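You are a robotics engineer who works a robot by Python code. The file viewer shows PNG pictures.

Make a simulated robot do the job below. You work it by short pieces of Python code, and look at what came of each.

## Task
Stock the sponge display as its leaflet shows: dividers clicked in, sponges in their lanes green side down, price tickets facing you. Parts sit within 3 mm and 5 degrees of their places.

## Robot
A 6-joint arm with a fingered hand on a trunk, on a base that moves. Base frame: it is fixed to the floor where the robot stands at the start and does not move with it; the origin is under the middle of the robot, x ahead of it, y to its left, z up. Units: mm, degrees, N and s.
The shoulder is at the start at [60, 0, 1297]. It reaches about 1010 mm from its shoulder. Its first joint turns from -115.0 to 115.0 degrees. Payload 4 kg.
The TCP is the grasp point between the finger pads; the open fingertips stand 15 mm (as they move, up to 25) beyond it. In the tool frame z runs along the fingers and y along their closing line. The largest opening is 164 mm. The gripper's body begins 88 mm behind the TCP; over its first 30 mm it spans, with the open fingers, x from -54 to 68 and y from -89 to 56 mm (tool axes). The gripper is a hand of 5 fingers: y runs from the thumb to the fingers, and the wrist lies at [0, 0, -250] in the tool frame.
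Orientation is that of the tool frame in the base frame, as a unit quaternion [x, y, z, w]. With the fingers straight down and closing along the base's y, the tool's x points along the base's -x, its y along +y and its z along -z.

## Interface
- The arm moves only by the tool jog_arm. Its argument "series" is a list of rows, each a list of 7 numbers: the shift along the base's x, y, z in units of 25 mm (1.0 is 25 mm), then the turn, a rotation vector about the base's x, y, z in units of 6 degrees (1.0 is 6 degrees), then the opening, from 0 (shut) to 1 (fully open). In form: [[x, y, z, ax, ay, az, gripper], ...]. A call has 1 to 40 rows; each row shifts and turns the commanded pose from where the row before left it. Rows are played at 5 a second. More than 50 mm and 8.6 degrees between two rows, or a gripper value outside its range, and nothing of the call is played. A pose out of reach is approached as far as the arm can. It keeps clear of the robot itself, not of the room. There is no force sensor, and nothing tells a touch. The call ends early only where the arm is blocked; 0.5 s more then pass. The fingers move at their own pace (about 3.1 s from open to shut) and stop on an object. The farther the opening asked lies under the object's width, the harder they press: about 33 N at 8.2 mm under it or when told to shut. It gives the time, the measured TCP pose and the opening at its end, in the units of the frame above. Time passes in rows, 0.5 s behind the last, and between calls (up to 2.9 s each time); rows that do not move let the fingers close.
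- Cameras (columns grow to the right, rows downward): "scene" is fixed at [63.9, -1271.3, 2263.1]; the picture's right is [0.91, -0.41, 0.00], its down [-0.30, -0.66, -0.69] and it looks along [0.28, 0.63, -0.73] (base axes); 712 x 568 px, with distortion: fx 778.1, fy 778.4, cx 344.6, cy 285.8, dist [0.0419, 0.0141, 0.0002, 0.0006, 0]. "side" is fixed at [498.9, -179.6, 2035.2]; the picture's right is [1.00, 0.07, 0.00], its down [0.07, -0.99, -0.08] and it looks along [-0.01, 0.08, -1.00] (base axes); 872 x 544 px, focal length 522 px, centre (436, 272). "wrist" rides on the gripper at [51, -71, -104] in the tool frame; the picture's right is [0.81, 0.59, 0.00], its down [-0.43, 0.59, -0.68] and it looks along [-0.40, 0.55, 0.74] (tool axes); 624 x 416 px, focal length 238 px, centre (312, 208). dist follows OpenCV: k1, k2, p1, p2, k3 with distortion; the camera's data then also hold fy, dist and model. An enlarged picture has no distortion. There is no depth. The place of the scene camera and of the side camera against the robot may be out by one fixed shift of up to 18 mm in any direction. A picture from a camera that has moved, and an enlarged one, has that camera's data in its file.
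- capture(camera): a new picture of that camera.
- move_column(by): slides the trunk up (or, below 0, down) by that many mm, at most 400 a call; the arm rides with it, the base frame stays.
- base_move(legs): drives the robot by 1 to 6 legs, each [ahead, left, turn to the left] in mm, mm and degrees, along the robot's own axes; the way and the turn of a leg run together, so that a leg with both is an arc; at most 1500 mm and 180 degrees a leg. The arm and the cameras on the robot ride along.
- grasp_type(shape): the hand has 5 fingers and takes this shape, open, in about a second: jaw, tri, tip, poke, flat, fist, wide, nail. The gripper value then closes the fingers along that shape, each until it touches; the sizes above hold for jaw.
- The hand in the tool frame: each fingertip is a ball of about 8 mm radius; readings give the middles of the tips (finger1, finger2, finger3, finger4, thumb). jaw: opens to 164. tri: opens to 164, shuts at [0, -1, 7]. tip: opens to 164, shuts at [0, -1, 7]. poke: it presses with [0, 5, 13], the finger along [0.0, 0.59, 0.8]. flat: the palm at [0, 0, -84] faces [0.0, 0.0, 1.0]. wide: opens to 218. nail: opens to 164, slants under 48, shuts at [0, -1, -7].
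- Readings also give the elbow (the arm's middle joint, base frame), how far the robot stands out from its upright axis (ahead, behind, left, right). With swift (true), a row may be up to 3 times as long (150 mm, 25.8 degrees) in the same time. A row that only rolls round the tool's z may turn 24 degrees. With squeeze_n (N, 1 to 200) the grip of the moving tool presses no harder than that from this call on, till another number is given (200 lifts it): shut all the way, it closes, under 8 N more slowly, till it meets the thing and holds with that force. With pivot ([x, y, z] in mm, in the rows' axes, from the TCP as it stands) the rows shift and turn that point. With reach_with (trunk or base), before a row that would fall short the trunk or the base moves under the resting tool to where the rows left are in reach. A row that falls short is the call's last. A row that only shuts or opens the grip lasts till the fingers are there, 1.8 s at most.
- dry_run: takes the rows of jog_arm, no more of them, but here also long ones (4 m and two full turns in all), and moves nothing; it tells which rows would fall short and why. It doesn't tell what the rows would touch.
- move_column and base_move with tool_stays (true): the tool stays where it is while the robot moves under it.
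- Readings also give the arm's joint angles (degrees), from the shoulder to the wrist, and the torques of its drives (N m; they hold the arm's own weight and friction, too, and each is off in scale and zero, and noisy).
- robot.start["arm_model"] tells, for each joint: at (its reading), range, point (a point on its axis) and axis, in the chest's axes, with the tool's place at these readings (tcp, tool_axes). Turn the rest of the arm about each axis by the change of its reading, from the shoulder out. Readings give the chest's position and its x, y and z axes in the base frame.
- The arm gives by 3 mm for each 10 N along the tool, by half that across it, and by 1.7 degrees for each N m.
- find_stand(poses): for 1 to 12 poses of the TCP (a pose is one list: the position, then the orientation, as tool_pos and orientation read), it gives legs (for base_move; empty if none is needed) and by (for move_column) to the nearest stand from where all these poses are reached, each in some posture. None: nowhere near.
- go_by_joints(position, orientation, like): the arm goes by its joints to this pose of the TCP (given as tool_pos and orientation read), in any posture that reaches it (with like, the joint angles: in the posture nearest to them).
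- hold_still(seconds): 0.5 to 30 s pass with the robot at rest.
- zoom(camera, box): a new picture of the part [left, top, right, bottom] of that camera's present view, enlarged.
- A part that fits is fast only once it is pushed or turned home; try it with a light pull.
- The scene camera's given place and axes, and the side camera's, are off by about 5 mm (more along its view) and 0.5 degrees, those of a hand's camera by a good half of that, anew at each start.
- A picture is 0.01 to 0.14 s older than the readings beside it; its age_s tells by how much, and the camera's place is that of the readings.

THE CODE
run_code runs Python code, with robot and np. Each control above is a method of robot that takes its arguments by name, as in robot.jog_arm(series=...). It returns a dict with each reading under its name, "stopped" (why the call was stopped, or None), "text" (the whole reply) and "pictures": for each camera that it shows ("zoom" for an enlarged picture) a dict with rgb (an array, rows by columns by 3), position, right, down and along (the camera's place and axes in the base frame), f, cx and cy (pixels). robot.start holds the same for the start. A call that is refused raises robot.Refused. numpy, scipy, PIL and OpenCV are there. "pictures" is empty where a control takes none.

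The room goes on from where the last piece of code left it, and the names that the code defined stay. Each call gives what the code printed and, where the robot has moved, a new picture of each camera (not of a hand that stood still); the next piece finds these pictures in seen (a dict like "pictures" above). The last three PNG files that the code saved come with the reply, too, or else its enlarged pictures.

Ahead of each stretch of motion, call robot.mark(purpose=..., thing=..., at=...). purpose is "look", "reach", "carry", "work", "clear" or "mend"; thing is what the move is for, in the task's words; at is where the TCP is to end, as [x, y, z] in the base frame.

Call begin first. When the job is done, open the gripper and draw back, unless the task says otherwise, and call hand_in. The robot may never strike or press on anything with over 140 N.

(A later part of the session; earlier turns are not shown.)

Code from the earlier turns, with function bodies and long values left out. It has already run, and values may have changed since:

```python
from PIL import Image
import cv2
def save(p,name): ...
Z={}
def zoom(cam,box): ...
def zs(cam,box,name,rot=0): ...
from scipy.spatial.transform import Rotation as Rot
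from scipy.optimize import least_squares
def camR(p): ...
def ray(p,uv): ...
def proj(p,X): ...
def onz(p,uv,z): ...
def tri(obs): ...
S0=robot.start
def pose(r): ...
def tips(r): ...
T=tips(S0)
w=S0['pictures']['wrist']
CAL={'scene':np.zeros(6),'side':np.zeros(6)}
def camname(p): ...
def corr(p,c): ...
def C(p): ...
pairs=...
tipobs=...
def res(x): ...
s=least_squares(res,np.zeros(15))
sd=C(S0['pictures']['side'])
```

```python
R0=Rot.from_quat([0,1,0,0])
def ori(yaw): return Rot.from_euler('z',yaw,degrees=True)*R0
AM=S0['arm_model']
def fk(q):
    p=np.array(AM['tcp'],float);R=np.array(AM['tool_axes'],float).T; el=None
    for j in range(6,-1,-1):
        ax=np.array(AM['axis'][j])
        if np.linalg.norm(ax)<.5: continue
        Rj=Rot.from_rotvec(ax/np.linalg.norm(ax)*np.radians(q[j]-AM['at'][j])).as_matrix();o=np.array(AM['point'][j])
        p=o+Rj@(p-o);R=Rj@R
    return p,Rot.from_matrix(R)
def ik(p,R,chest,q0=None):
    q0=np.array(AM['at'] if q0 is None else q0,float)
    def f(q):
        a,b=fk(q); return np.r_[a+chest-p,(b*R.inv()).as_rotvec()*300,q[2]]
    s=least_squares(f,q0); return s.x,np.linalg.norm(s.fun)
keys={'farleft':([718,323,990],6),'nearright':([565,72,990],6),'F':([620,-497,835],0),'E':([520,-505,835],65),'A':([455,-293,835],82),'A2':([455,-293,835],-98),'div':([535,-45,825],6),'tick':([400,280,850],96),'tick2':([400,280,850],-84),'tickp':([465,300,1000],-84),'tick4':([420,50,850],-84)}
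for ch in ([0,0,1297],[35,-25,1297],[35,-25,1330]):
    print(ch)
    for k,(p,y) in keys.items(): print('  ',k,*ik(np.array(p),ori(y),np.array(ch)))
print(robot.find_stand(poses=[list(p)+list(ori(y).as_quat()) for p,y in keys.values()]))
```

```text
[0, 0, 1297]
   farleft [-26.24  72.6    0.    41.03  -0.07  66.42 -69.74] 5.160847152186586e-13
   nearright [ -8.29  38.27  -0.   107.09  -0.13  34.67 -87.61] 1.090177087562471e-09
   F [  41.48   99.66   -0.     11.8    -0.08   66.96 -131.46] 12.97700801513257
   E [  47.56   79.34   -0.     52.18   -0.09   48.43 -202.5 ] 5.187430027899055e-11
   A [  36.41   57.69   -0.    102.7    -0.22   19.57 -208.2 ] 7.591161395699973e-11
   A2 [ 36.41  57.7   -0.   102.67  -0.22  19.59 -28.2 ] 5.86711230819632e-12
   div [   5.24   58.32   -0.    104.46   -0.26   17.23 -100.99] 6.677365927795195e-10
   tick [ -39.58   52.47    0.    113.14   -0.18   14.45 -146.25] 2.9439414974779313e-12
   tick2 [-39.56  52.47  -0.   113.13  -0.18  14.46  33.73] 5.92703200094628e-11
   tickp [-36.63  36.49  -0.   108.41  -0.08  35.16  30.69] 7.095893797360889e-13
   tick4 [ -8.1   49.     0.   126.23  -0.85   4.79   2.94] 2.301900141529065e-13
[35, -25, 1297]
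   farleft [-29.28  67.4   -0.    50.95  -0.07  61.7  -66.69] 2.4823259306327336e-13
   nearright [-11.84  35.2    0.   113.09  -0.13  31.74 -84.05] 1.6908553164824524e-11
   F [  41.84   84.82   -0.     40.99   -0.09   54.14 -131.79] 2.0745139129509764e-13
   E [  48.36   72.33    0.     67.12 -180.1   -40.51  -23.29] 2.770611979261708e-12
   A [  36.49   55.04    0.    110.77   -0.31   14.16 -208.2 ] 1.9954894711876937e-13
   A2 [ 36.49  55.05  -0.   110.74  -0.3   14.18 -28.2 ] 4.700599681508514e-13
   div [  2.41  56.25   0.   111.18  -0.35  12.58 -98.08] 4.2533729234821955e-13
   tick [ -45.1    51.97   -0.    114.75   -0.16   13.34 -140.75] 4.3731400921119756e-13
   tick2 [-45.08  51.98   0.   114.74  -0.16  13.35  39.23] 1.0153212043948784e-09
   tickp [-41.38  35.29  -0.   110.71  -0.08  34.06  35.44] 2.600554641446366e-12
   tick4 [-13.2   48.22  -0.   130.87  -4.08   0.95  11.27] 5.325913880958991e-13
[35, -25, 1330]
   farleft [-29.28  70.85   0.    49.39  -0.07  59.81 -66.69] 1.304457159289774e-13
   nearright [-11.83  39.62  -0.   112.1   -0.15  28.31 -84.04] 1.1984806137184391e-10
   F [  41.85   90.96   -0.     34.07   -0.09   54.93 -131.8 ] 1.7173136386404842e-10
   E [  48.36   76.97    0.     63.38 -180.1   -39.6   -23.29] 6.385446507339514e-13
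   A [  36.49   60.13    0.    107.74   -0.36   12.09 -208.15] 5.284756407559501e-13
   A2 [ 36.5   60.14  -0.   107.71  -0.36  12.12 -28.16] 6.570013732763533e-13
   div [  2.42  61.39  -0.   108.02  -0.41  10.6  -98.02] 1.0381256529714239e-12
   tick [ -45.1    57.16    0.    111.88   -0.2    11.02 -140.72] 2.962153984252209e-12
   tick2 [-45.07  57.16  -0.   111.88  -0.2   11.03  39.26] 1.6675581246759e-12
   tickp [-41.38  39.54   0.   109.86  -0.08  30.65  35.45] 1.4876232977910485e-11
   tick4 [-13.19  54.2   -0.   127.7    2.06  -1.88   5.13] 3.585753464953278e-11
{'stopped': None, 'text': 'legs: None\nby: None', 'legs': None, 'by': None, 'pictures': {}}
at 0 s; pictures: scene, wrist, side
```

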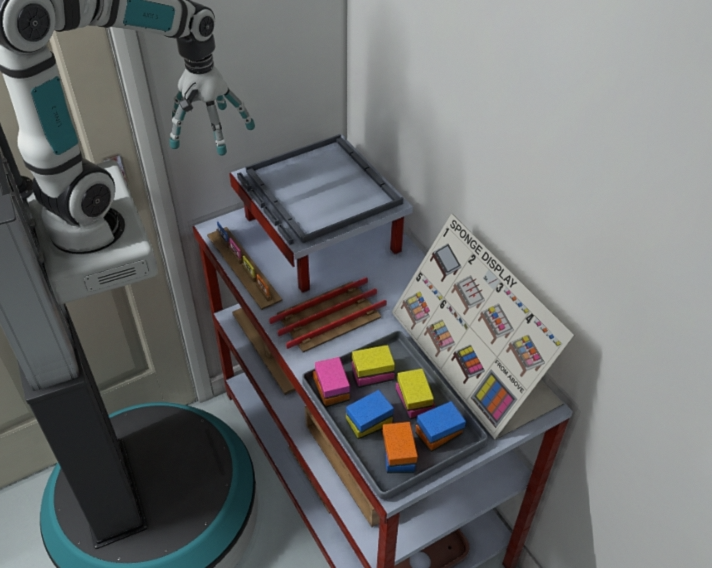

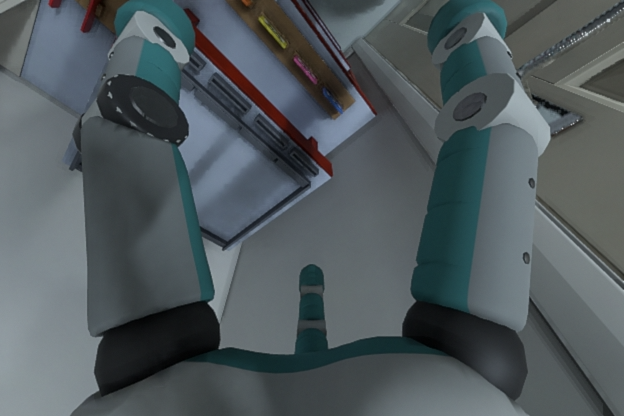

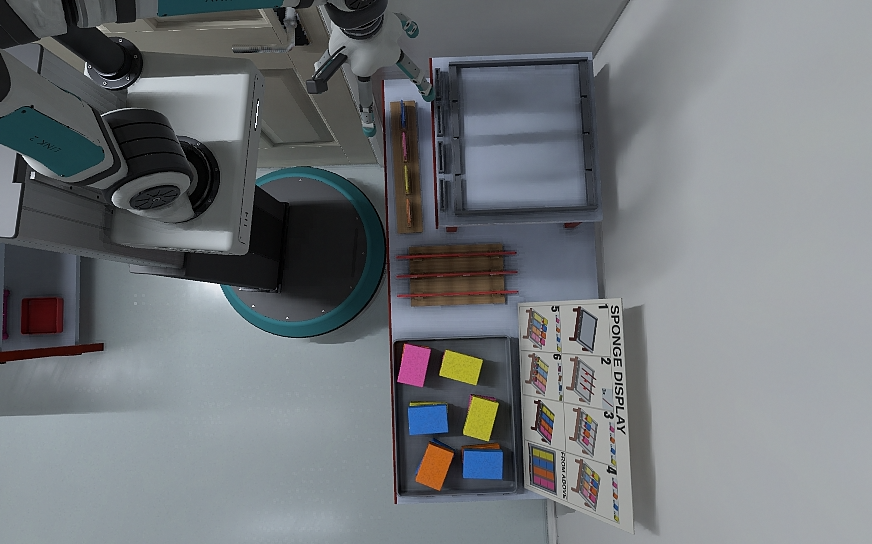

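```python
keys={'farleft':([718,323,990],6),'farleftup':([718,323,1050],6),'nearright':([565,72,990],6),'F':([620,-497,830],0),'E':([520,-505,835],-115),'A2':([455,-293,835],-98),'div':([535,-45,825],6),'tick2':([400,280,850],-84),'tickp':([465,300,1000],-84),'tick4':([420,50,850],-84)}
for ch in ([0,0,1200],[20,-20,1200],[20,-20,1230]):
    print(ch)
    for k,(p,y) in keys.items(): print('  ',k,*ik(np.array(p),ori(y),np.array(ch)))
```

```text
[0, 0, 1200]
   farleft [-26.25  64.67  -0.    41.72  -0.06  73.65 -69.74] 4.216646381426566e-13
   farleftup [-26.25  61.92  -0.    38.2   -0.06  79.92 -69.74] 2.0428811025002676e-13
   nearright [ -8.3   27.23   0.   107.43  -0.1   45.36 -87.63] 1.5364965348131497e-11
   F [  41.47   87.06   -0.     22.56   -0.08   70.33 -131.45] 2.754585739400973e-11
   E [ 47.56  66.84   0.    61.09  -0.09  52.02 -22.51] 5.328635861253331e-13
   A2 [ 36.39  43.92  -0.   109.01  -0.17  27.04 -28.25] 3.4283954020434416e-11
   div [   5.22   44.18   -0.    111.21   -0.19   24.62 -101.06] 6.094075583760229e-13
   tick2 [-39.57  37.71  -0.   119.06  -0.11  23.29  33.67] 1.4015930259264447e-12
   tickp [-36.64  25.55  -0.   108.37  -0.07  46.14  30.68] 2.5730058561010885e-13
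   tick4 [ -8.12  31.9   -0.   132.72  -0.27  15.4    2.38] 1.5807990280325518e-13
[20, -20, 1200]
   farleft [-28.36  62.13  -0.    46.4   -0.06  71.52 -67.62] 2.430213053251578e-13
   farleftup [-28.37  59.07  -0.    43.36  -0.06  77.62 -67.62] 9.163738043196421e-14
   nearright [-10.93  25.18  -0.   110.73  -0.1   44.11 -85.  ] 5.925186819877234e-13
   F [  41.33   75.52    0.     44.8    -0.09   59.64 -131.29] 7.60188276338416e-13
   E [ 47.67  62.21   0.    70.39  -0.1   47.36 -22.61] 3.1297592172245486e-13
   A2 [ 35.87  41.56  -0.   114.39  -0.19  24.02 -27.71] 4.397389711358182e-13
   div [  2.95  42.48   0.   115.26  -0.2   22.27 -98.76] 2.1687070947076003e-13
   tick2 [-43.24  37.57   0.   119.38  -0.1   23.11  37.33] 3.644352625822448e-12
   tickp [-39.83  25.13  -0.   109.04  -0.06  45.89  33.87] 2.822797502892336e-13
   tick4 [-11.85  30.84   0.   135.44  -0.29  13.75   6.13] 3.580635566871298e-13
[20, -20, 1230]
   farleft [-28.36  64.22  -0.    46.91  -0.06  68.92 -67.62] 3.830503749660267e-13
   farleftup [-28.37  60.4    0.    45.23  -0.06  74.41 -67.62] 1.2178626312544105e-13
   nearright [-10.92  28.48  -0.   111.03  -0.11  40.52 -85.  ] 4.58922253308661e-12
   F [  41.34   79.48    0.     41.71   -0.09   58.77 -131.3 ] 3.754728839814819e-12
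   E [ 47.67  65.73  -0.    68.55  -0.1   45.67 -22.61] 2.1129093605940335e-10
   A2 [ 35.88  45.92   0.   112.8   -0.21  21.24 -27.69] 1.9534986558505217e-11
   div [  2.95  46.92  -0.   113.54  -0.23  19.54 -98.74] 3.1915821036193486e-12
   tick2 [-43.24  42.07  -0.   117.95  -0.12  20.04  37.34] 4.347198389412625e-11
   tickp [-39.83  28.29   0.   109.46  -0.07  42.31  33.87] 3.9345642335069216e-13
   tick4 [-11.84  36.35   0.   133.8   -0.4    9.88   6.23] 4.026724495984874e-11
at 0 s; pictures: none, as the robot has not moved
```

```python
LOG=[]
def show(r):
    p,R=pose(r); e=(R*R0.inv()).as_rotvec(degrees=True)
    print('t',r['clock'],'pos',p,'rot',e,'open',r['opening'],'stopped',r['stopped']); print('  tips',r['fingertips']); print('  q',r['joint angles'],'tau',r['joint torques'],'chest',r['chest position'])
    LOG.append(r)
robot.mark(purpose='reach',thing='divider',at=[543,-132,829])
r=robot.grasp_type(shape='tri'); show(r)
r=robot.base_move(legs=[[20,-20,0]]); show(r)
r=robot.move_column(by=-90); show(r)
print(r['text'])
```

```text
t 0.9 pos [ 374.4  185.2 1234.2] rot [-0.11  0.11  0.  ] open 163.9 stopped None
  tips [[111.8, -35.7, -10.0], [53.6, 73.0, 6.9], [-53.4, 73.0, 6.9], [-112.5, -36.3, -10.5], [0.2, -89.9, 7.9]]
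  q [-30.2, -7.3, 0.0, 127.1, 0.0, 60.3, -59.8] tau [0.55, -8.0, 0.63, -9.1, -0.08, 0.05, -0.03] chest [-0.2, 1.5, 1297.8]
t 2.2 pos [ 397.   163.5 1234.5] rot [-0.11  0.11  0.  ] open 163.9 stopped None
  tips [[112.5, -36.5, -11.4], [53.6, 73.0, 6.9], [-53.4, 73.0, 6.9], [-113.1, -36.5, -11.3], [0.2, -89.9, 7.9]]
  q [-30.1, -7.3, 0.0, 127.1, 0.0, 60.3, -59.9] tau [-0.34, -7.21, 0.68, -9.1, -0.03, 0.07, 0.02] chest [22.5, -18.8, 1297.8]
t 3.9 pos [ 396.6  163.8 1145.1] rot [-0.11  0.    0.  ] open 163.9 stopped None
  tips [[112.5, -36.5, -11.4], [53.6, 73.0, 6.9], [-53.4, 73.0, 6.9], [-113.1, -36.5, -11.3], [0.2, -89.9, 7.9]]
  q [-30.2, -7.3, 0.0, 127.1, 0.0, 60.3, -59.8] tau [0.47, -7.15, 0.89, -8.46, -0.05, -0.07, -0.01] chest [21.4, -18.6, 1206.2]
clock: 3.9
tool_pos: [396.6, 163.8, 1145.1]
orientation: [0.0, 1.0, -0.001, 0.0]
opening: 163.9
shape: tri
fingertips: [[112.5, -36.5, -11.4], [53.6, 73.0, 6.9], [-53.4, 73.0, 6.9], [-113.1, -36.5, -11.3], [0.2, -89.9, 7.9]]
joint angles: [-30.2, -7.3, 0.0, 127.1, 0.0, 60.3, -59.8]
joint torques: [0.47, -7.15, 0.89, -8.46, -0.05, -0.07, -0.01]
elbow: [75.3, -23.3, 1559.5]
trunk travel left (down, up): [-735.0, 255.0]
robot x, y, heading: [20.3, -20.9, 0.2]
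stands out: [501.0, 324.0, 308.0, 308.0]
chest position: [21.4, -18.6, 1206.2]
chest axes: [[1.0, 0.0, -0.0004], [0.0, 1.0, -0.0012], [0.0004, 0.0012, 1.0]]
at 4 s; pictures: scene, wrist, side
```

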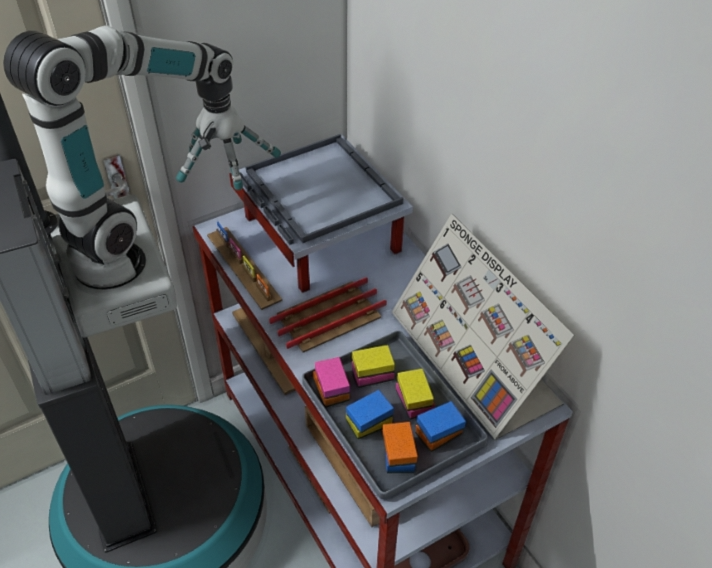

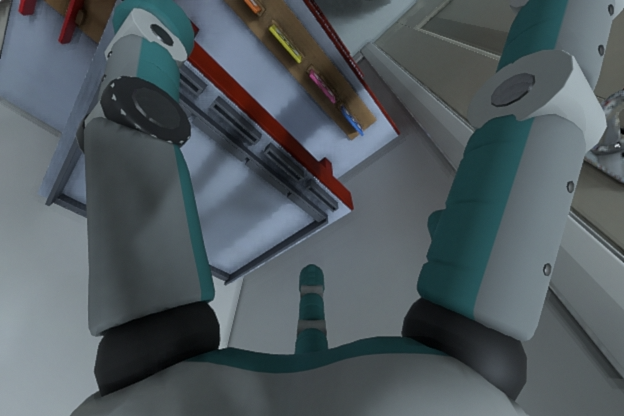

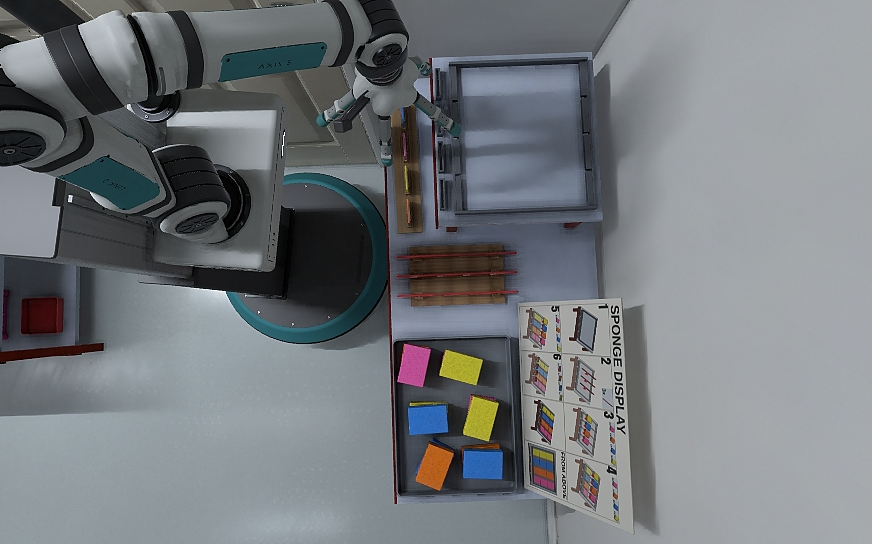

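```python
from scipy.spatial.transform import Slerp
class St: pass
CMD=St(); CMD.p,CMD.R=pose(LOG[-1]); CMD.R=ori(0); CMD.g=1.0
def plan(wps,vmax=44,wmax=7.5,acc=0.36,rad=60,vend=None):
    # wps: list of (pos, Rot or None, opening in mm or None); corners are rounded
    P=[CMD.p.copy()];Rs=[CMD.R];G=[CMD.g]
    for p,R,g in wps:
        P.append(np.array(p,float));Rs.append(Rs[-1] if R is None else R);G.append(G[-1] if g is None else g/164)
    n=len(P); sl=Slerp(np.arange(n),Rot.concatenate(Rs)); P=np.array(P)
    L=np.linalg.norm(np.diff(P,axis=0),axis=1)+1e-9
    rads=rad if hasattr(rad,'__len__') else [rad]*n
    ts=np.linspace(0,n-1,200*(n-1)+1); X=np.array([np.interp(ts,np.arange(n),P[:,k]) for k in range(3)]).T
    for i in range(1,n-1):
        rr=rads[i-1]
        if rr<=0: continue
        a=min(rr/L[i-1],0.5);b=min(rr/L[i],0.5)
        A=P[i]+(P[i-1]-P[i])*a;B=P[i]+(P[i+1]-P[i])*b
        m=(ts>=i-a)&(ts<=i+b); s=np.where(ts[m]<i,0.5*(ts[m]-i+a)/a,0.5+0.5*(ts[m]-i)/b)[:,None]
        X[m]=(1-s)**2*A+2*s*(1-s)*P[i]+s*s*B
    RR=sl(ts); da=np.degrees((RR[1:]*RR[:-1].inv()).magnitude()); dx=np.linalg.norm(np.diff(X,axis=0),axis=1)
    S=np.r_[0,np.cumsum(np.maximum(np.maximum(dx/vmax,da/wmax),1e-9))]
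    tot=S[-1]; N=1
    while True:
        k=np.arange(N); v=np.minimum(1,np.minimum(acc*(k+1),(acc if vend is None else vend)*(N-k)))
        if v.sum()>=tot: break
        N+=1
    sk=np.cumsum(v)/v.sum()*tot; tk=np.clip(np.interp(sk,S,ts),0,n-1)
    Xk=np.array([np.interp(tk,ts,X[:,k]) for k in range(3)]).T; Rk=sl(tk)
    Gk=[G[min(int(np.ceil(t-1e-9)),n-1)] for t in tk]
    return [(Xk[i],Rk[i],Gk[i]) for i in range(N)]
def torows(seq):
    p,R=CMD.p,CMD.R; rows=[]
    for x,Rr,g in seq:
        rows.append([*((x-p)/25),*((Rr*R.inv()).as_rotvec(degrees=True)/6),float(np.clip(g,0,1))]); p,R=x,Rr
    return [[float(v) for v in r] for r in rows]
def play(seq,quiet=False,**kw):
    for i in range(0,len(seq),40):
        part=seq[i:i+40]
        r=robot.jog_arm(series=torows(part),**kw)
        CMD.p,CMD.R,CMD.g=np.array(part[-1][0]),part[-1][1],part[-1][2]
        r['cmd']=(CMD.p.copy(),CMD.R)
        if quiet: LOG.append(r)
        else: show(r)
        p,R=pose(r); print('  meas-cmd',p-CMD.p,(R*CMD.R.inv()).as_rotvec(degrees=True),'rows',len(part),'open',r['opening'])
        if r['stopped']: print(r['text']); raise RuntimeError('stopped: '+str(r['stopped']))
    return r
def go(wps,hold=0,kw={},quiet=False,**k):
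    seq=plan(wps,**k); seq+= [seq[-1]]*hold
    return play(seq,quiet=quiet,**kw)
SHOT={}
def shot(name,cam,box=None):
    r=robot.zoom(camera=cam,box=box) if box is not None else robot.capture(camera=cam)
    p=r['pictures']['zoom' if box is not None else cam]; p['cam']=cam; p['st']=len(LOG)-1; Z[name]=p; return p
def sv(*names):
    for i,n in enumerate(names): Image.fromarray(Z[n]['rgb']).save(f'v{i}.png')
# pictures at the present stand, for the calibration
shot('h1_s','scene',[165,110,295,200]); shot('h1_t','side',[305,50,475,175]); shot('w1','wrist'); shot('w1a','wrist',[180,0,410,153]); shot('w1b','wrist',[180,135,410,288])
ST1=len(LOG)-1
r=go([([490,-20,1085],ori(6.2),34)])
shot('w2','wrist'); ST2=len(LOG)-1
```

```text
t 6.4 pos [ 489.1  -21.5 1084.8] rot [-0.23  0.    5.96] open 38.4 stopped None
  tips [[112.5, -36.5, -11.4], [14.1, 20.2, 5.7], [-14.4, 20.0, 5.7], [-113.1, -36.5, -11.3], [0.4, -28.0, 6.1]]
  q [0.1, 4.4, 0.0, 124.0, -0.3, 51.5, -95.9] tau [0.47, -10.88, 0.72, -8.01, -0.02, 0.01, 0.0] chest [21.6, -18.9, 1206.4]
  meas-cmd [-0.9 -1.5 -0.2] [-0.23 -0.01 -0.24] rows 7 open 38.4
at 6 s; pictures: scene, wrist, side, 028_zoom.png, 030_zoom.png, 031_zoom.png
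```

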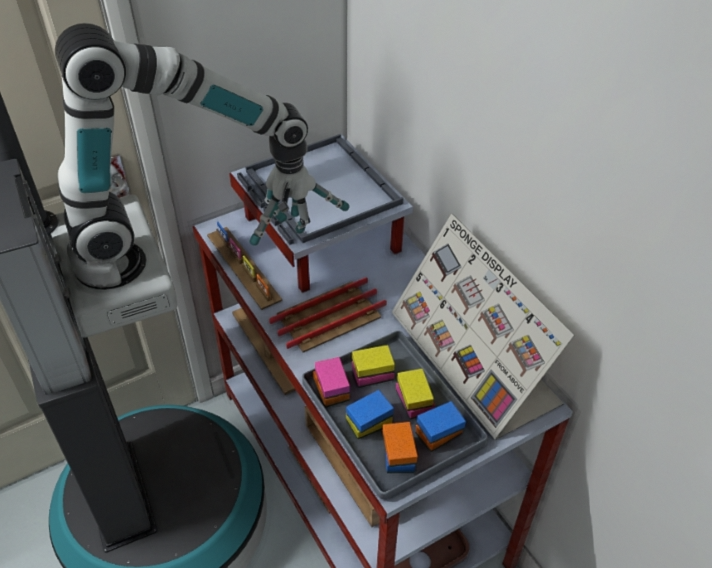

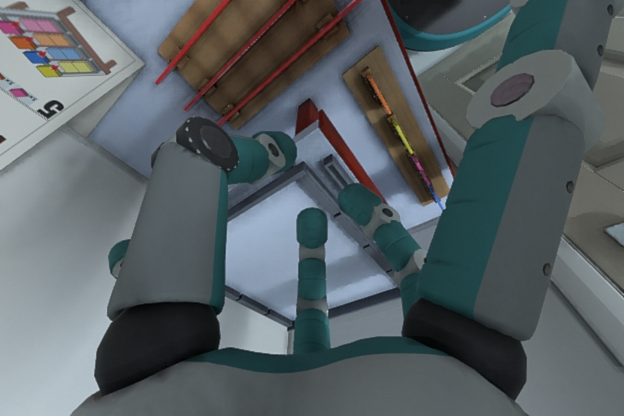

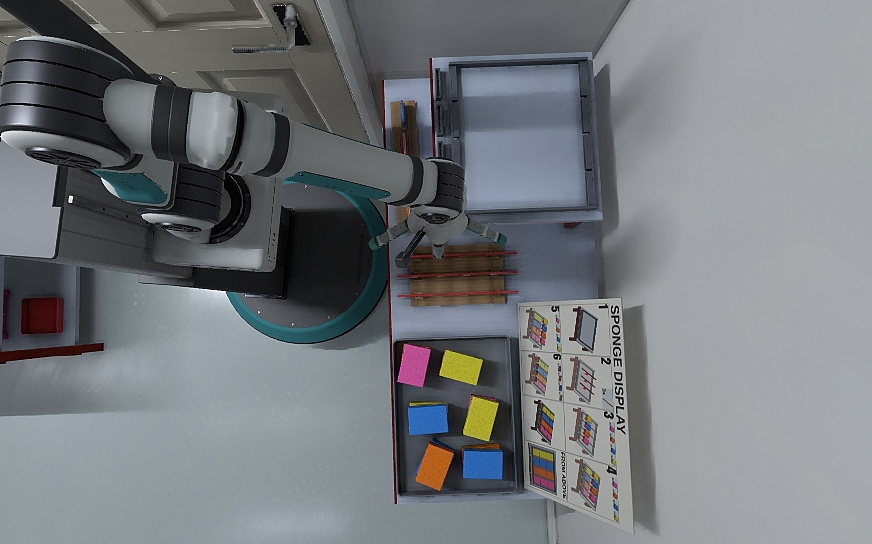

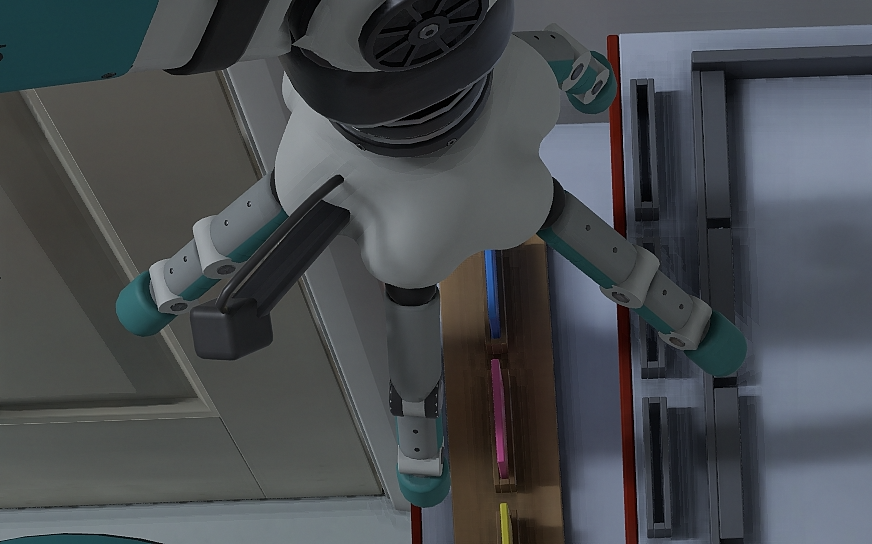

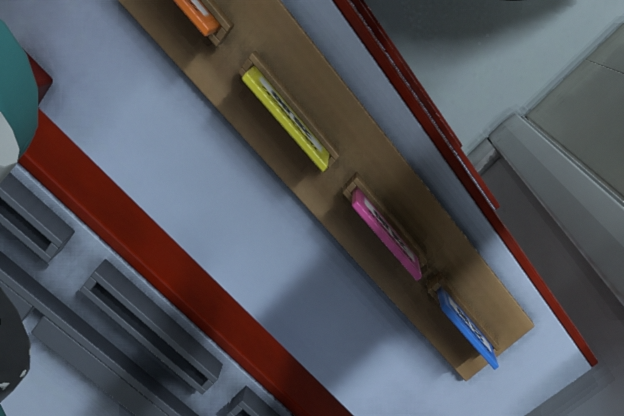

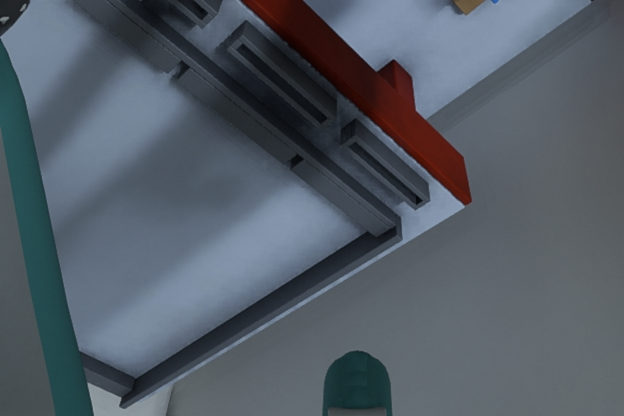

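```python
shot('w2a','wrist',[140,0,380,160]); shot('w2b','wrist',[260,30,500,230]); shot('w2c','wrist',[210,220,410,350])
shot('h2_s','scene',[240,165,360,255]); shot('h2_t','side',[360,190,520,290])
sv('w2a','w2b','w2c')
with np.printoptions(precision=4):
  for r,w in [(S0,S0['pictures']['wrist']),(LOG[ST1],Z['w1']),(LOG[ST2],Z['w2'])]:
    p,R=pose(r); print(R.inv().apply(w['position']-p), R.inv().apply(camR(w)).ravel())
```

```text
[  52.2     -72.9063 -103.0544] [ 0.8092  0.5875 -0.0024 -0.4337  0.5947 -0.6769 -0.3962  0.5488  0.7361]
[  53.7     -71.5059 -102.8572] [ 0.8084  0.5886 -0.0009 -0.4338  0.5949 -0.6767 -0.3978  0.5475  0.7362]
[  52.6067  -70.7356 -103.8074] [ 0.8107  0.5854 -0.0004 -0.4311  0.5965 -0.677  -0.3961  0.549   0.736 ]
at 6 s; pictures: v0.png, v1.png, v2.png
```

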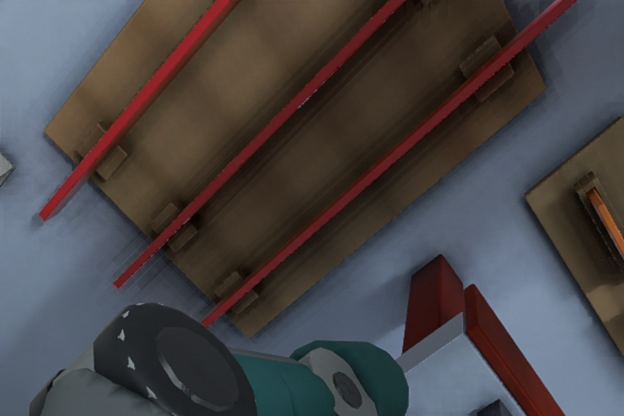

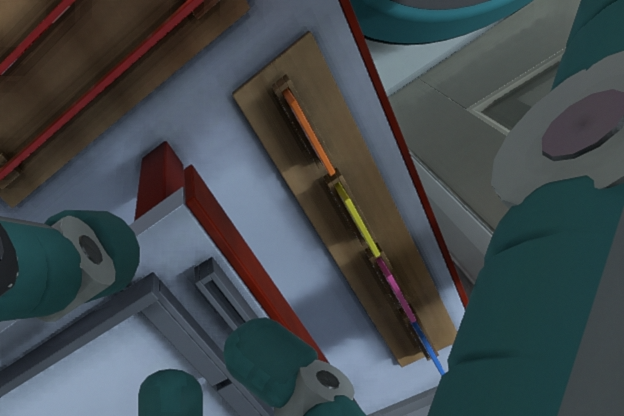

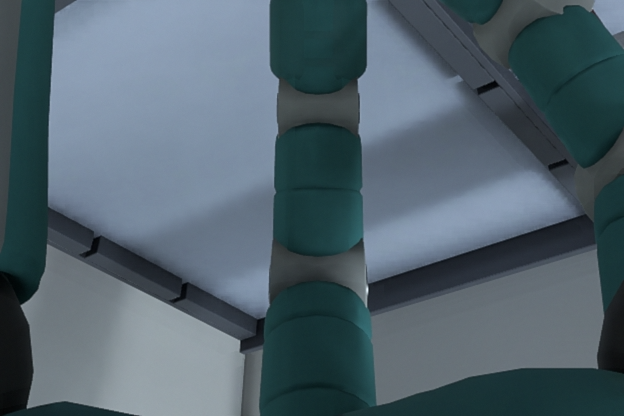

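```python
LOGS=lambda i: S0 if i==-1 else LOG[i]
for n,p in Z.items():
    if 'cam' not in p: p['cam']=camname(p); p['st']=-1
PR={}  # name: [value, prior mean, prior sd]
def par(n,v,sd): PR[n]=[float(v),float(v),float(sd)]
def V(): return {k:v[0] for k,v in PR.items()}
for cam in ('scene','side'):
    for i in range(6): par(f'{cam}{i}',0,20 if i<3 else 0.4); PR[f'{cam}{i}'][0]=CAL[cam][i]
for i in range(6): par(f'he{i}',0,2 if i<3 else 0.25)
def addstate(s):
    if f'n{s}_0' not in PR:
        for i in range(6): par(f'n{s}_{i}',0,0.8 if i<3 else 0.1)
def cam(p,v):
    pos=np.array(p['position'],float);R=camR(p)
    if p['cam']!='wrist':
        c=np.array([v[f"{p['cam']}{i}"] for i in range(6)])
        return pos+c[:3],R@Rot.from_rotvec(np.radians(c[3:])).as_matrix().T
    h=np.array([v[f'he{i}'] for i in range(6)]); n=np.array([v.get(f"n{p['st']}_{i}",0) for i in range(6)])
    pos=pos+R.T@h[:3]+n[:3]; R=Rot.from_rotvec(np.radians(h[3:])).as_matrix()@R@Rot.from_rotvec(np.radians(n[3:])).as_matrix().T
    return pos,R
def CC(p,v=None):
    if isinstance(p,str): p=Z[p]
    pos,R=cam(p,v or V()); q=dict(p);q['position']=pos;q['right'],q['down'],q['along']=R; return q
def prj(p,pos,R,X):
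    q=(X-pos)@R.T; return np.stack([p['cx']+p['f']*q[...,0]/q[...,2],p['cy']+p['f']*q[...,1]/q[...,2]],-1),q[...,2]
def frame(v,n):
    a=np.radians(v[n+'a']);return np.array([v[n+'x'],v[n+'y'],v[n+'z']]),np.array([[np.cos(a),-np.sin(a),0],[np.sin(a),np.cos(a),0],[0,0,1]])
def W(v,n,q): o,R=frame(v,n); return o+np.asarray(q,float)@R.T
for n,val,sd in [('Dx',646,20),('Dy',198,20),('Dz',959,20),('Da',6.1,2),('pu0',-177,10),('pu1',159,10),('pv',178,10),('pt',18,5),
  ('Lw',144,5),('wi',154,5),('wo',159,5),('hw',18,5),('Li',139,5),('Lr',127,5),('hr',12,4),('pitch',77.5,3),('sw',5,1),
  ('tu',-165,5),('ta',6,2),('tb',32,3),('tia',2.6,1),('tib',28.5,2),('th',14,4),('fh',35,10),('ft',4,2),
  ('Bx',538,20),('By',-88,20),('Bz',809,20),('Ba',6.2,2),('bu',109,5),('bv',69,5),('bt',6,3),('dl',138,3),('dt',2,.5),('dh',18,3),('dp',45,2),('ku',88,3),('kl',10,2),('kw',9,2),('kg',2.5,.7),('kh',7,3),
  ('Tx',400,20),('Ty',165,20),('Tz',809,20),('Ta',6.2,2),('tbu',29,5),('tbv',160,10)]: par(n,val,sd)
for k in (1,2,3):
    par(f'd{k}u',0,1);par(f'd{k}v',0,.5)
PTS=[]
def pt(f,*obs):
    for n,uv in obs: PTS.append((n,f,np.array(uv,float)))
pt(lambda v:W(v,'D',[v['pu0'],v['pv'],0]),('disp_t',(190,37)),('slotn_s',(79,54)),('w0',(481,369)),('w1b',(466,206)),('h1_t',(619,35)))
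pt(lambda v:W(v,'D',[v['pu0'],-v['pv'],0]),('disp_s',(270,433)),('tick_s',(608,253)),('w2a',(464,313)),('w2b',(185,187)))
pt(lambda v:W(v,'D',[v['pu1'],-v['pv'],0]),('disp_t',(666,485)),('slotf_s',(625,513)))
pt(lambda v:W(v,'D',[v['pu1'],v['pv'],0]),('disp_t',(637,20)),('slotf_s',(146,29)))
pt(lambda v:W(v,'D',[-v['Lw'],v['wo'],v['hw']]),('disp_t',(238,47)),('slotn_s',(181,11)),('w1b',(402,239)),('h1_t',(692,51)))
pt(lambda v:W(v,'D',[v['Lw'],v['wo'],v['hw']]),('disp_t',(624,33)),('slotf_s',(139,25)),('w1b',(122,408)),('w2c',(241,353)))
pt(lambda v:W(v,'D',[-v['Lw'],-v['wo'],v['hw']]),('slotn_t',(392,477)),('slotn_s',(587,517)))
pt(lambda v:W(v,'D',[-v['Lw'],-v['wo'],0]),('slotn_t',(392,489)),('slotn_s',(589,558)),('tick_s',(655,188)))
pt(lambda v:W(v,'D',[v['Lw'],-v['wo'],v['hw']]),('slotf_s',(563,457)))
pt(lambda v:W(v,'D',[v['Lw'],-v['wo'],0]),('slotf_s',(562,498)))
pt(lambda v:W(v,'D',[-v['Lr'],-v['pitch']-v['sw']/2,v['hr']]),('slotn_t',(426,264)),('slotn_s',(515,385)))
pt(lambda v:W(v,'D',[-v['Li'],-v['pitch']-v['sw']/2,v['hr']]),('slotn_t',(396,265)),('slotn_s',(491,394)))
pt(lambda v:W(v,'D',[-v['Lr'],-v['pitch']+v['sw']/2,v['hr']]),('slotn_t',(425,250)),('slotn_s',(511,377)))
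pt(lambda v:W(v,'D',[-v['Lr'],-v['sw']/2,v['hr']]),('slotn_t',(417,52)),('slotn_s',(413,260)))
pt(lambda v:W(v,'D',[-v['Lr'],v['pitch']-v['sw']/2,v['hr']]),('h1_t',(730,228)),('slotn_s',(316,139)))
pt(lambda v:W(v,'D',[v['Lr'],-v['pitch']-v['sw']/2,v['hr']]),('slotf_s',(416,372)))
pt(lambda v:W(v,'D',[v['Lr'],-v['pitch']-v['sw']/2,0]),('slotf_s',(416,393)))
pt(lambda v:W(v,'D',[v['Lr'],v['pitch']-v['sw']/2,v['hr']]),('slotf_s',(210,159)))
pt(lambda v:W(v,'D',[v['tu']-v['ta'],1.5*v['pitch']+v['tb'],v['th']]),('slotn_s',(121,59)),('h1_t',(631,80)),('w1b',(430,201)))
pt(lambda v:W(v,'D',[v['tu']+v['ta'],1.5*v['pitch']+v['tb'],v['th']]),('slotn_s',(148,50)),('h1_t',(653,79)),('w1b',(416,210)))
pt(lambda v:W(v,'D',[v['tu']-v['ta'],-1.5*v['pitch']+v['tb'],v['th']]),('slotn_s',(409,426)),('slotn_t',(301,278)))
pt(lambda v:W(v,'D',[v['tu']-v['ta'],-1.5*v['pitch']-v['tb'],0]),('tick_s',(584,198)),('slotn_t',(307,462)))
pt(lambda v:W(v,'B',[-v['bu'],-v['bv'],0]),('div_t',(156,460)),('div_s',(218,468)))
pt(lambda v:W(v,'B',[v['bu'],-v['bv'],0]),('div_t',(721,439)),('div_s',(616,291)),('w2a',(44,131)))
pt(lambda v:W(v,'B',[v['bu'],v['bv'],0]),('div_t',(705,83)),('div_s',(470,114)),('w2a',(249,337)))
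pt(lambda v:W(v,'B',[-v['bu'],v['bv'],0]),('div_t',(145,103)),('div_s',(84,276)),('w2a',(545,91)))
pt(lambda v:W(v,'B',[v['dl'],-v['dp'],v['dh']]),('div_t',(802,371)),('div_s',(641,211)),('w2a',(43,219)))
pt(lambda v:W(v,'B',[v['dl'],0,v['dh']]),('div_t',(797,254)),('div_s',(592,153)),('w2a',(117,286)))
pt(lambda v:W(v,'B',[-v['dl'],-v['dp'],v['dh']]),('div_t',(74,398)),('div_s',(137,434)))
pt(lambda v:W(v,'B',[-v['dl'],v['dp'],v['dh']]),('div_t',(67,163)),('div_s',(50,305)))
pt(lambda v:W(v,'T',[-v['tbu'],-v['tbv'],0]),('w2b',(310,31)),('tick_s',(421,561)),('disp_t',(95,525)))
pt(lambda v:W(v,'T',[v['tbu'],-v['tbv'],0]),('w2b',(233,94)),('tick_s',(539,513)),('disp_t',(164,521)),('w2a',(525,195)))
pt(lambda v:W(v,'T',[v['tbu'],v['tbv'],0]),('w2b',(401,366)),('w1a',(466,381)),('tick_s',(224,97)),('disp_t',(143,155)))
pt(lambda v:W(v,'T',[-v['tbu'],v['tbv'],0]),('w1a',(533,329)),('tick_s',(111,140)),('disp_t',(74,158)))
TIP=[(n,T[i],np.array(uv,float)) for n,i,uv in tipobs]
T1=tips(LOG[ST1])
TIP+=[('h1_t',T1[4],np.array((424,485.))),('h1_t',T1[3],np.array((724,354.))),('h1_t',T1[0],np.array((139,312.)))]
for s in (-1,ST1,ST2): addstate(s)
EDG={}
def solve(free=None,usepts=True,verbose=True,edgefn=None):
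    names=[k for k in PR if free is None or free(k)]
    base=V()
    def res(x):
        v=dict(base);v.update(zip(names,x)); r=[]; cs={}
        def gc(n):
            if n not in cs: cs[n]=cam(Z[n],v)
            return cs[n]
        if usepts:
            for n,f,uv in PTS: r.append((prj(Z[n],*gc(n),f(v))[0]-uv)/(2.0 if not EDG else 4.0))
        for n,X,uv in TIP:
            a,d=prj(Z[n],*gc(n),X); r.append((a-uv)*d/Z[n]['f']/1.2)
        if edgefn: r+=edgefn(v,gc)
        r.append(np.array([(v[f'scene{i}']-v[f'side{i}'])/6 for i in range(3)]))
        r.append(np.array([(v[k]-PR[k][1])/PR[k][2] for k in names]))
        return np.concatenate(r)
    s=least_squares(res,np.array([base[k] for k in names]),loss='soft_l1',x_scale=np.array([min(PR[k][2],2) for k in names]),max_nfev=25)
    for k,x in zip(names,s.x): PR[k][0]=x
    try: sd=np.sqrt(np.diag(np.linalg.inv(s.jac.T@s.jac)))
    except Exception: sd=np.zeros(len(names))
    if verbose: print('cost',s.cost,len(s.fun)); print(', '.join(f'{k}={x:.2f}({e:.2f})' for k,x,e in zip(names,s.x,sd)))
    return s
s=solve()
v=V()
for n,f,uv in PTS:
    e=prj(Z[n],*cam(Z[n],v),f(v))[0]-uv
    if np.linalg.norm(e)>2.5: print(n,uv,e)
```

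```text
cost 43.979677569230354 284
scene0=-5.39(4.75), scene1=2.90(5.25), scene2=-14.78(4.71), scene3=0.13(0.12), scene4=-0.04(0.12), scene5=0.19(0.15), side0=-3.88(3.26), side1=-0.15(3.76), side2=-15.45(3.30), side3=0.06(0.23), side4=-0.18(0.19), side5=0.22(0.17), he0=0.61(1.32), he1=4.95(1.92), he2=3.87(2.43), he3=-0.24(0.23), he4=-0.05(0.18), he5=-0.02(0.17), Dx=647.84(1.25), Dy=195.46(1.61), Dz=959.99(2.02), Da=6.34(0.16), pu0=-178.63(0.84), pu1=159.71(0.86), pv=179.24(0.85), pt=18.00(5.00), Lw=144.19(0.60), wi=154.00(5.00), wo=158.31(0.72), hw=20.04(0.68), Li=139.66(0.77), Lr=129.47(0.58), hr=11.89(0.63), pitch=77.37(0.38), sw=4.54(0.57), tu=-168.27(0.74), ta=5.33(0.34), tb=31.48(0.51), tia=2.60(1.00), tib=28.50(2.00), th=16.72(0.92), fh=35.00(10.00), ft=4.00(2.00), Bx=540.82(1.35), By=-87.76(1.90), Bz=806.51(2.91), Ba=6.28(0.18), bu=109.23(0.50), bv=69.36(0.39), bt=6.00(3.00), dl=138.61(0.60), dt=2.00(0.50), dh=18.18(1.00), dp=44.98(0.41), ku=88.00(3.00), kl=10.00(2.00), kw=9.00(2.00), kg=2.50(0.70), kh=7.00(3.00), Tx=403.37(1.15), Ty=161.06(2.29), Tz=806.17(3.04), Ta=7.66(0.20), tbu=29.24(0.37), tbv=159.33(0.82), d1u=0.00(1.00), d1v=-0.00(0.50), d2u=0.00(1.00), d2v=-0.00(0.50), d3u=-0.00(1.00), d3v=0.00(0.50), n-1_0=0.07(0.76), n-1_1=0.01(0.77), n-1_2=0.03(0.79), n-1_3=0.00(0.10), n-1_4=-0.01(0.10), n-1_5=-0.00(0.10), n2_0=-0.08(0.71), n2_1=-0.05(0.74), n2_2=-0.07(0.75), n2_3=-0.01(0.09), n2_4=0.00(0.09), n2_5=0.03(0.10), n3_0=0.13(0.72), n3_1=0.52(0.92), n3_2=0.03(0.75), n3_3=-0.01(0.09), n3_4=0.03(0.09), n3_5=-0.03(0.10)
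tick_s [608. 253.] [-1.09 -3.41]
w2a [464. 313.] [ 0.5 14.6]
w2b [185. 187.] [-0.56 12.64]
disp_t [666. 485.] [0.84 3.34]
tick_s [655. 188.] [1.05 3.13]
slotn_s [413. 260.] [ 2.55 -0.89]
tick_s [584. 198.] [-1.62  2.19]
w2a [ 44. 131.] [ 2.43 -0.99]
tick_s [539. 513.] [-0.6  -2.49]
at 6 s; pictures: none, as the robot has not moved
```

```python
PTS=[o for o in PTS if not ((o[0]=='w2a' and o[2][0]==464) or (o[0]=='w2b' and o[2][0]==185))]
SG=np.array([[i,j,k] for i in (0,1) for j in (0,1) for k in (0,1)])
EDGES=[(a,b) for a in range(8) for b in range(a+1,8) if np.abs(SG[a]-SG[b]).sum()==1]
def box(v,fr,u,w,z,name,use=True):
    o,R=frame(v,fr) if isinstance(fr,str) else fr
    lo=np.array([min(u),min(w),min(z)]);hi=np.array([max(u),max(w),max(z)])
    return dict(o=o,R=R,lo=lo,hi=hi,name=name,use=use)
def model(v,divs=(1,2,3)):
    B=[]; p=v['pitch'];s=v['sw']/2
    B.append(box(v,'D',(v['pu0'],v['pu1']),(-v['pv'],v['pv']),(-v['pt'],0),'plate'))
    B.append(box(v,'D',(v['pu0']-v['ft'],v['pu0']),(-v['pv'],v['pv']),(-v['fh'],0),'fascia',False))
    for sg in (-1,1):
        B.append(box(v,'D',(-v['Lw'],v['Lw']),(sg*v['wi'],sg*v['wo']),(0,v['hw']),f'wall{sg}'))
        B.append(box(v,'D',(sg*v['Li'],sg*v['Lw']),(-v['wi'],v['wi']),(0,v['hr']),f'end{sg}'))
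        for k,(a,b) in enumerate([(-v['wi'],-p-s),(-p+s,-s),(s,p-s),(p+s,v['wi'])]):
            B.append(box(v,'D',(sg*v['Lr'],sg*v['Li']),(a,b),(0,v['hr']),f'rail{sg}_{k}'))
    for k in range(4):
        c=(k-1.5)*p
        for sg in (-1,1):
            B.append(box(v,'D',(v['tu']+sg*v['tia'],v['tu']+sg*v['ta']),(c-v['tb'],c+v['tb']),(0,v['th']),f'th{k}_{sg}'))
            B.append(box(v,'D',(v['tu']-v['tia'],v['tu']+v['tia']),(c+sg*v['tib'],c+sg*v['tb']),(0,v['th']),f'te{k}_{sg}'))
    B.append(box(v,'B',(-v['bu'],v['bu']),(-v['bv'],v['bv']),(-v['bt'],0),'board'))
    for k in (1,2,3):
        c=(2-k)*v['dp']
        if k in divs: B.append(box(v,'B',(v[f'd{k}u']-v['dl'],v[f'd{k}u']+v['dl']),(c+v[f'd{k}v']-v['dt'],c+v[f'd{k}v']+v['dt']),(0,v['dh']),f'div{k}'))
        for su in (-1,1):
            for sg in (-1,1): B.append(box(v,'B',(su*v['ku']-v['kl'],su*v['ku']+v['kl']),(c+sg*v['kg'],c+sg*v['kw']),(0,v['kh']),f'blk{k}{su}{sg}'))
    B.append(box(v,'T',(-v['tbu'],v['tbu']),(-v['tbv'],v['tbv']),(-v['bt'],0),'tboard'))
    return B
def corners(B): return np.array([b['o']+(b['lo']+SG*(b['hi']-b['lo']))@b['R'].T for b in B])
def hidden(B,pos,X,eps=0.15):
    h=np.zeros(len(X),bool)
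    for b in B:
        o=(pos-b['o'])@b['R'];d=(X-pos)@b['R']
        with np.errstate(divide='ignore',invalid='ignore'):
            t1=(b['lo']+eps-o)/d;t2=(b['hi']-eps-o)/d
        tn=np.minimum(t1,t2).max(1);tf=np.maximum(t1,t2).min(1)
        h|=(tn<tf)&(tn<1)&(tf>0)
    return h
def samples(p,v,B,step=10):
    pos,R=cam(p,v);Cn=corners(B);H,Wd=p['rgb'].shape[:2];out=[]
    for i,b in enumerate(B):
        for a,c in EDGES:
            uv,d=prj(p,pos,R,Cn[i,[a,c]])
            if d.min()<10: continue
            L=np.linalg.norm(uv[1]-uv[0])
            if L<6: continue
            n=int(min(max(L/step,1),400))
            for t in (np.arange(n)+.5)/n: out.append((i,a,c,t,min(step,L*0.6)))
    o=np.array(out);I,A,Cc=o[:,:3].T.astype(int);t=o[:,3:4]
    X=Cn[I,A]*(1-t)+Cn[I,Cc]*t;uv,_=prj(p,pos,R,X)
    ok=(uv[:,0]>8)&(uv[:,0]<Wd-8)&(uv[:,1]>8)&(uv[:,1]<H-8)
    ok[ok]=~hidden(B,pos,X[ok])
    tg=prj(p,pos,R,Cn[I,Cc])[0]-prj(p,pos,R,Cn[I,A])[0];tg/=np.linalg.norm(tg,axis=1)[:,None]
    return I[ok],A[ok],Cc[ok],t[ok],uv[ok],tg[ok],o[ok,4]
def gam(a,g=0.7): return (255*(a/255.)**g).astype(np.uint8)
def overlay(n,B=None,sc=2,crop=None,g=0.7):
    p=Z[n];v=V();B=B or model(v)
    I,A,Cc,t,uv,tg,ln=samples(p,v,B,step=4)
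    im=cv2.resize(gam(p['rgb'],g),None,fx=sc,fy=sc,interpolation=cv2.INTER_CUBIC)
    for q in uv: cv2.circle(im,(int(round(q[0]*sc*16-8)),int(round(q[1]*sc*16-8))),10,(0,255,0),-1,cv2.LINE_AA,4)
    if crop: im=im[crop[1]*sc:crop[3]*sc,crop[0]*sc:crop[2]*sc]
    return im
def svi(*ims):
    for i,a in enumerate(ims): Image.fromarray(a).save(f'v{i}.png')
s=solve()
svi(overlay('slotn_s'),overlay('w2a'),overlay('div_s'))
```

```text
cost 28.8003990879819 280
scene0=-5.76(4.86), scene1=5.48(5.27), scene2=-14.42(4.65), scene3=0.06(0.12), scene4=-0.11(0.12), scene5=0.21(0.16), side0=-3.67(3.24), side1=2.84(3.80), side2=-14.84(3.18), side3=-0.12(0.22), side4=-0.17(0.18), side5=0.25(0.17), he0=0.18(1.40), he1=2.61(1.61), he2=2.83(2.28), he3=0.00(0.18), he4=-0.03(0.18), he5=0.06(0.18), Dx=647.65(1.24), Dy=194.87(1.57), Dz=961.03(1.97), Da=6.41(0.17), pu0=-178.13(0.81), pu1=159.53(0.89), pv=178.19(0.87), pt=18.00(5.00), Lw=144.12(0.60), wi=154.00(5.00), wo=157.96(0.71), hw=19.82(0.66), Li=139.59(0.77), Lr=129.38(0.58), hr=11.64(0.62), pitch=77.18(0.38), sw=4.58(0.56), tu=-168.09(0.73), ta=5.36(0.34), tb=31.47(0.50), tia=2.60(1.00), tib=28.50(2.00), th=16.28(0.92), fh=35.00(10.00), ft=4.00(2.00), Bx=540.80(1.34), By=-88.75(1.81), Bz=808.21(2.83), Ba=6.31(0.18), bu=109.04(0.49), bv=69.17(0.39), bt=6.00(3.00), dl=138.38(0.60), dt=2.00(0.50), dh=18.16(0.99), dp=44.87(0.41), ku=88.00(3.00), kl=10.00(2.00), kw=9.00(2.00), kg=2.50(0.70), kh=7.00(3.00), Tx=403.50(1.13), Ty=159.31(2.22), Tz=807.67(2.98), Ta=7.67(0.20), tbu=29.16(0.37), tbv=159.14(0.80), d1u=0.00(1.00), d1v=-0.00(0.50), d2u=0.00(1.00), d2v=0.00(0.50), d3u=0.00(1.00), d3v=0.00(0.50), n-1_0=0.14(0.78), n-1_1=-0.02(0.77), n-1_2=0.03(0.79), n-1_3=-0.00(0.10), n-1_4=-0.02(0.10), n-1_5=-0.01(0.10), n2_0=0.07(0.71), n2_1=0.05(0.74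), n2_2=0.05(0.75), n2_3=-0.00(0.09), n2_4=0.00(0.09), n2_5=0.03(0.10), n3_0=-0.05(0.72), n3_1=0.29(0.80), n3_2=-0.11(0.76), n3_3=-0.00(0.09), n3_4=0.01(0.09), n3_5=-0.01(0.09)
at 6 s; pictures: v0.png, v1.png, v2.png
```

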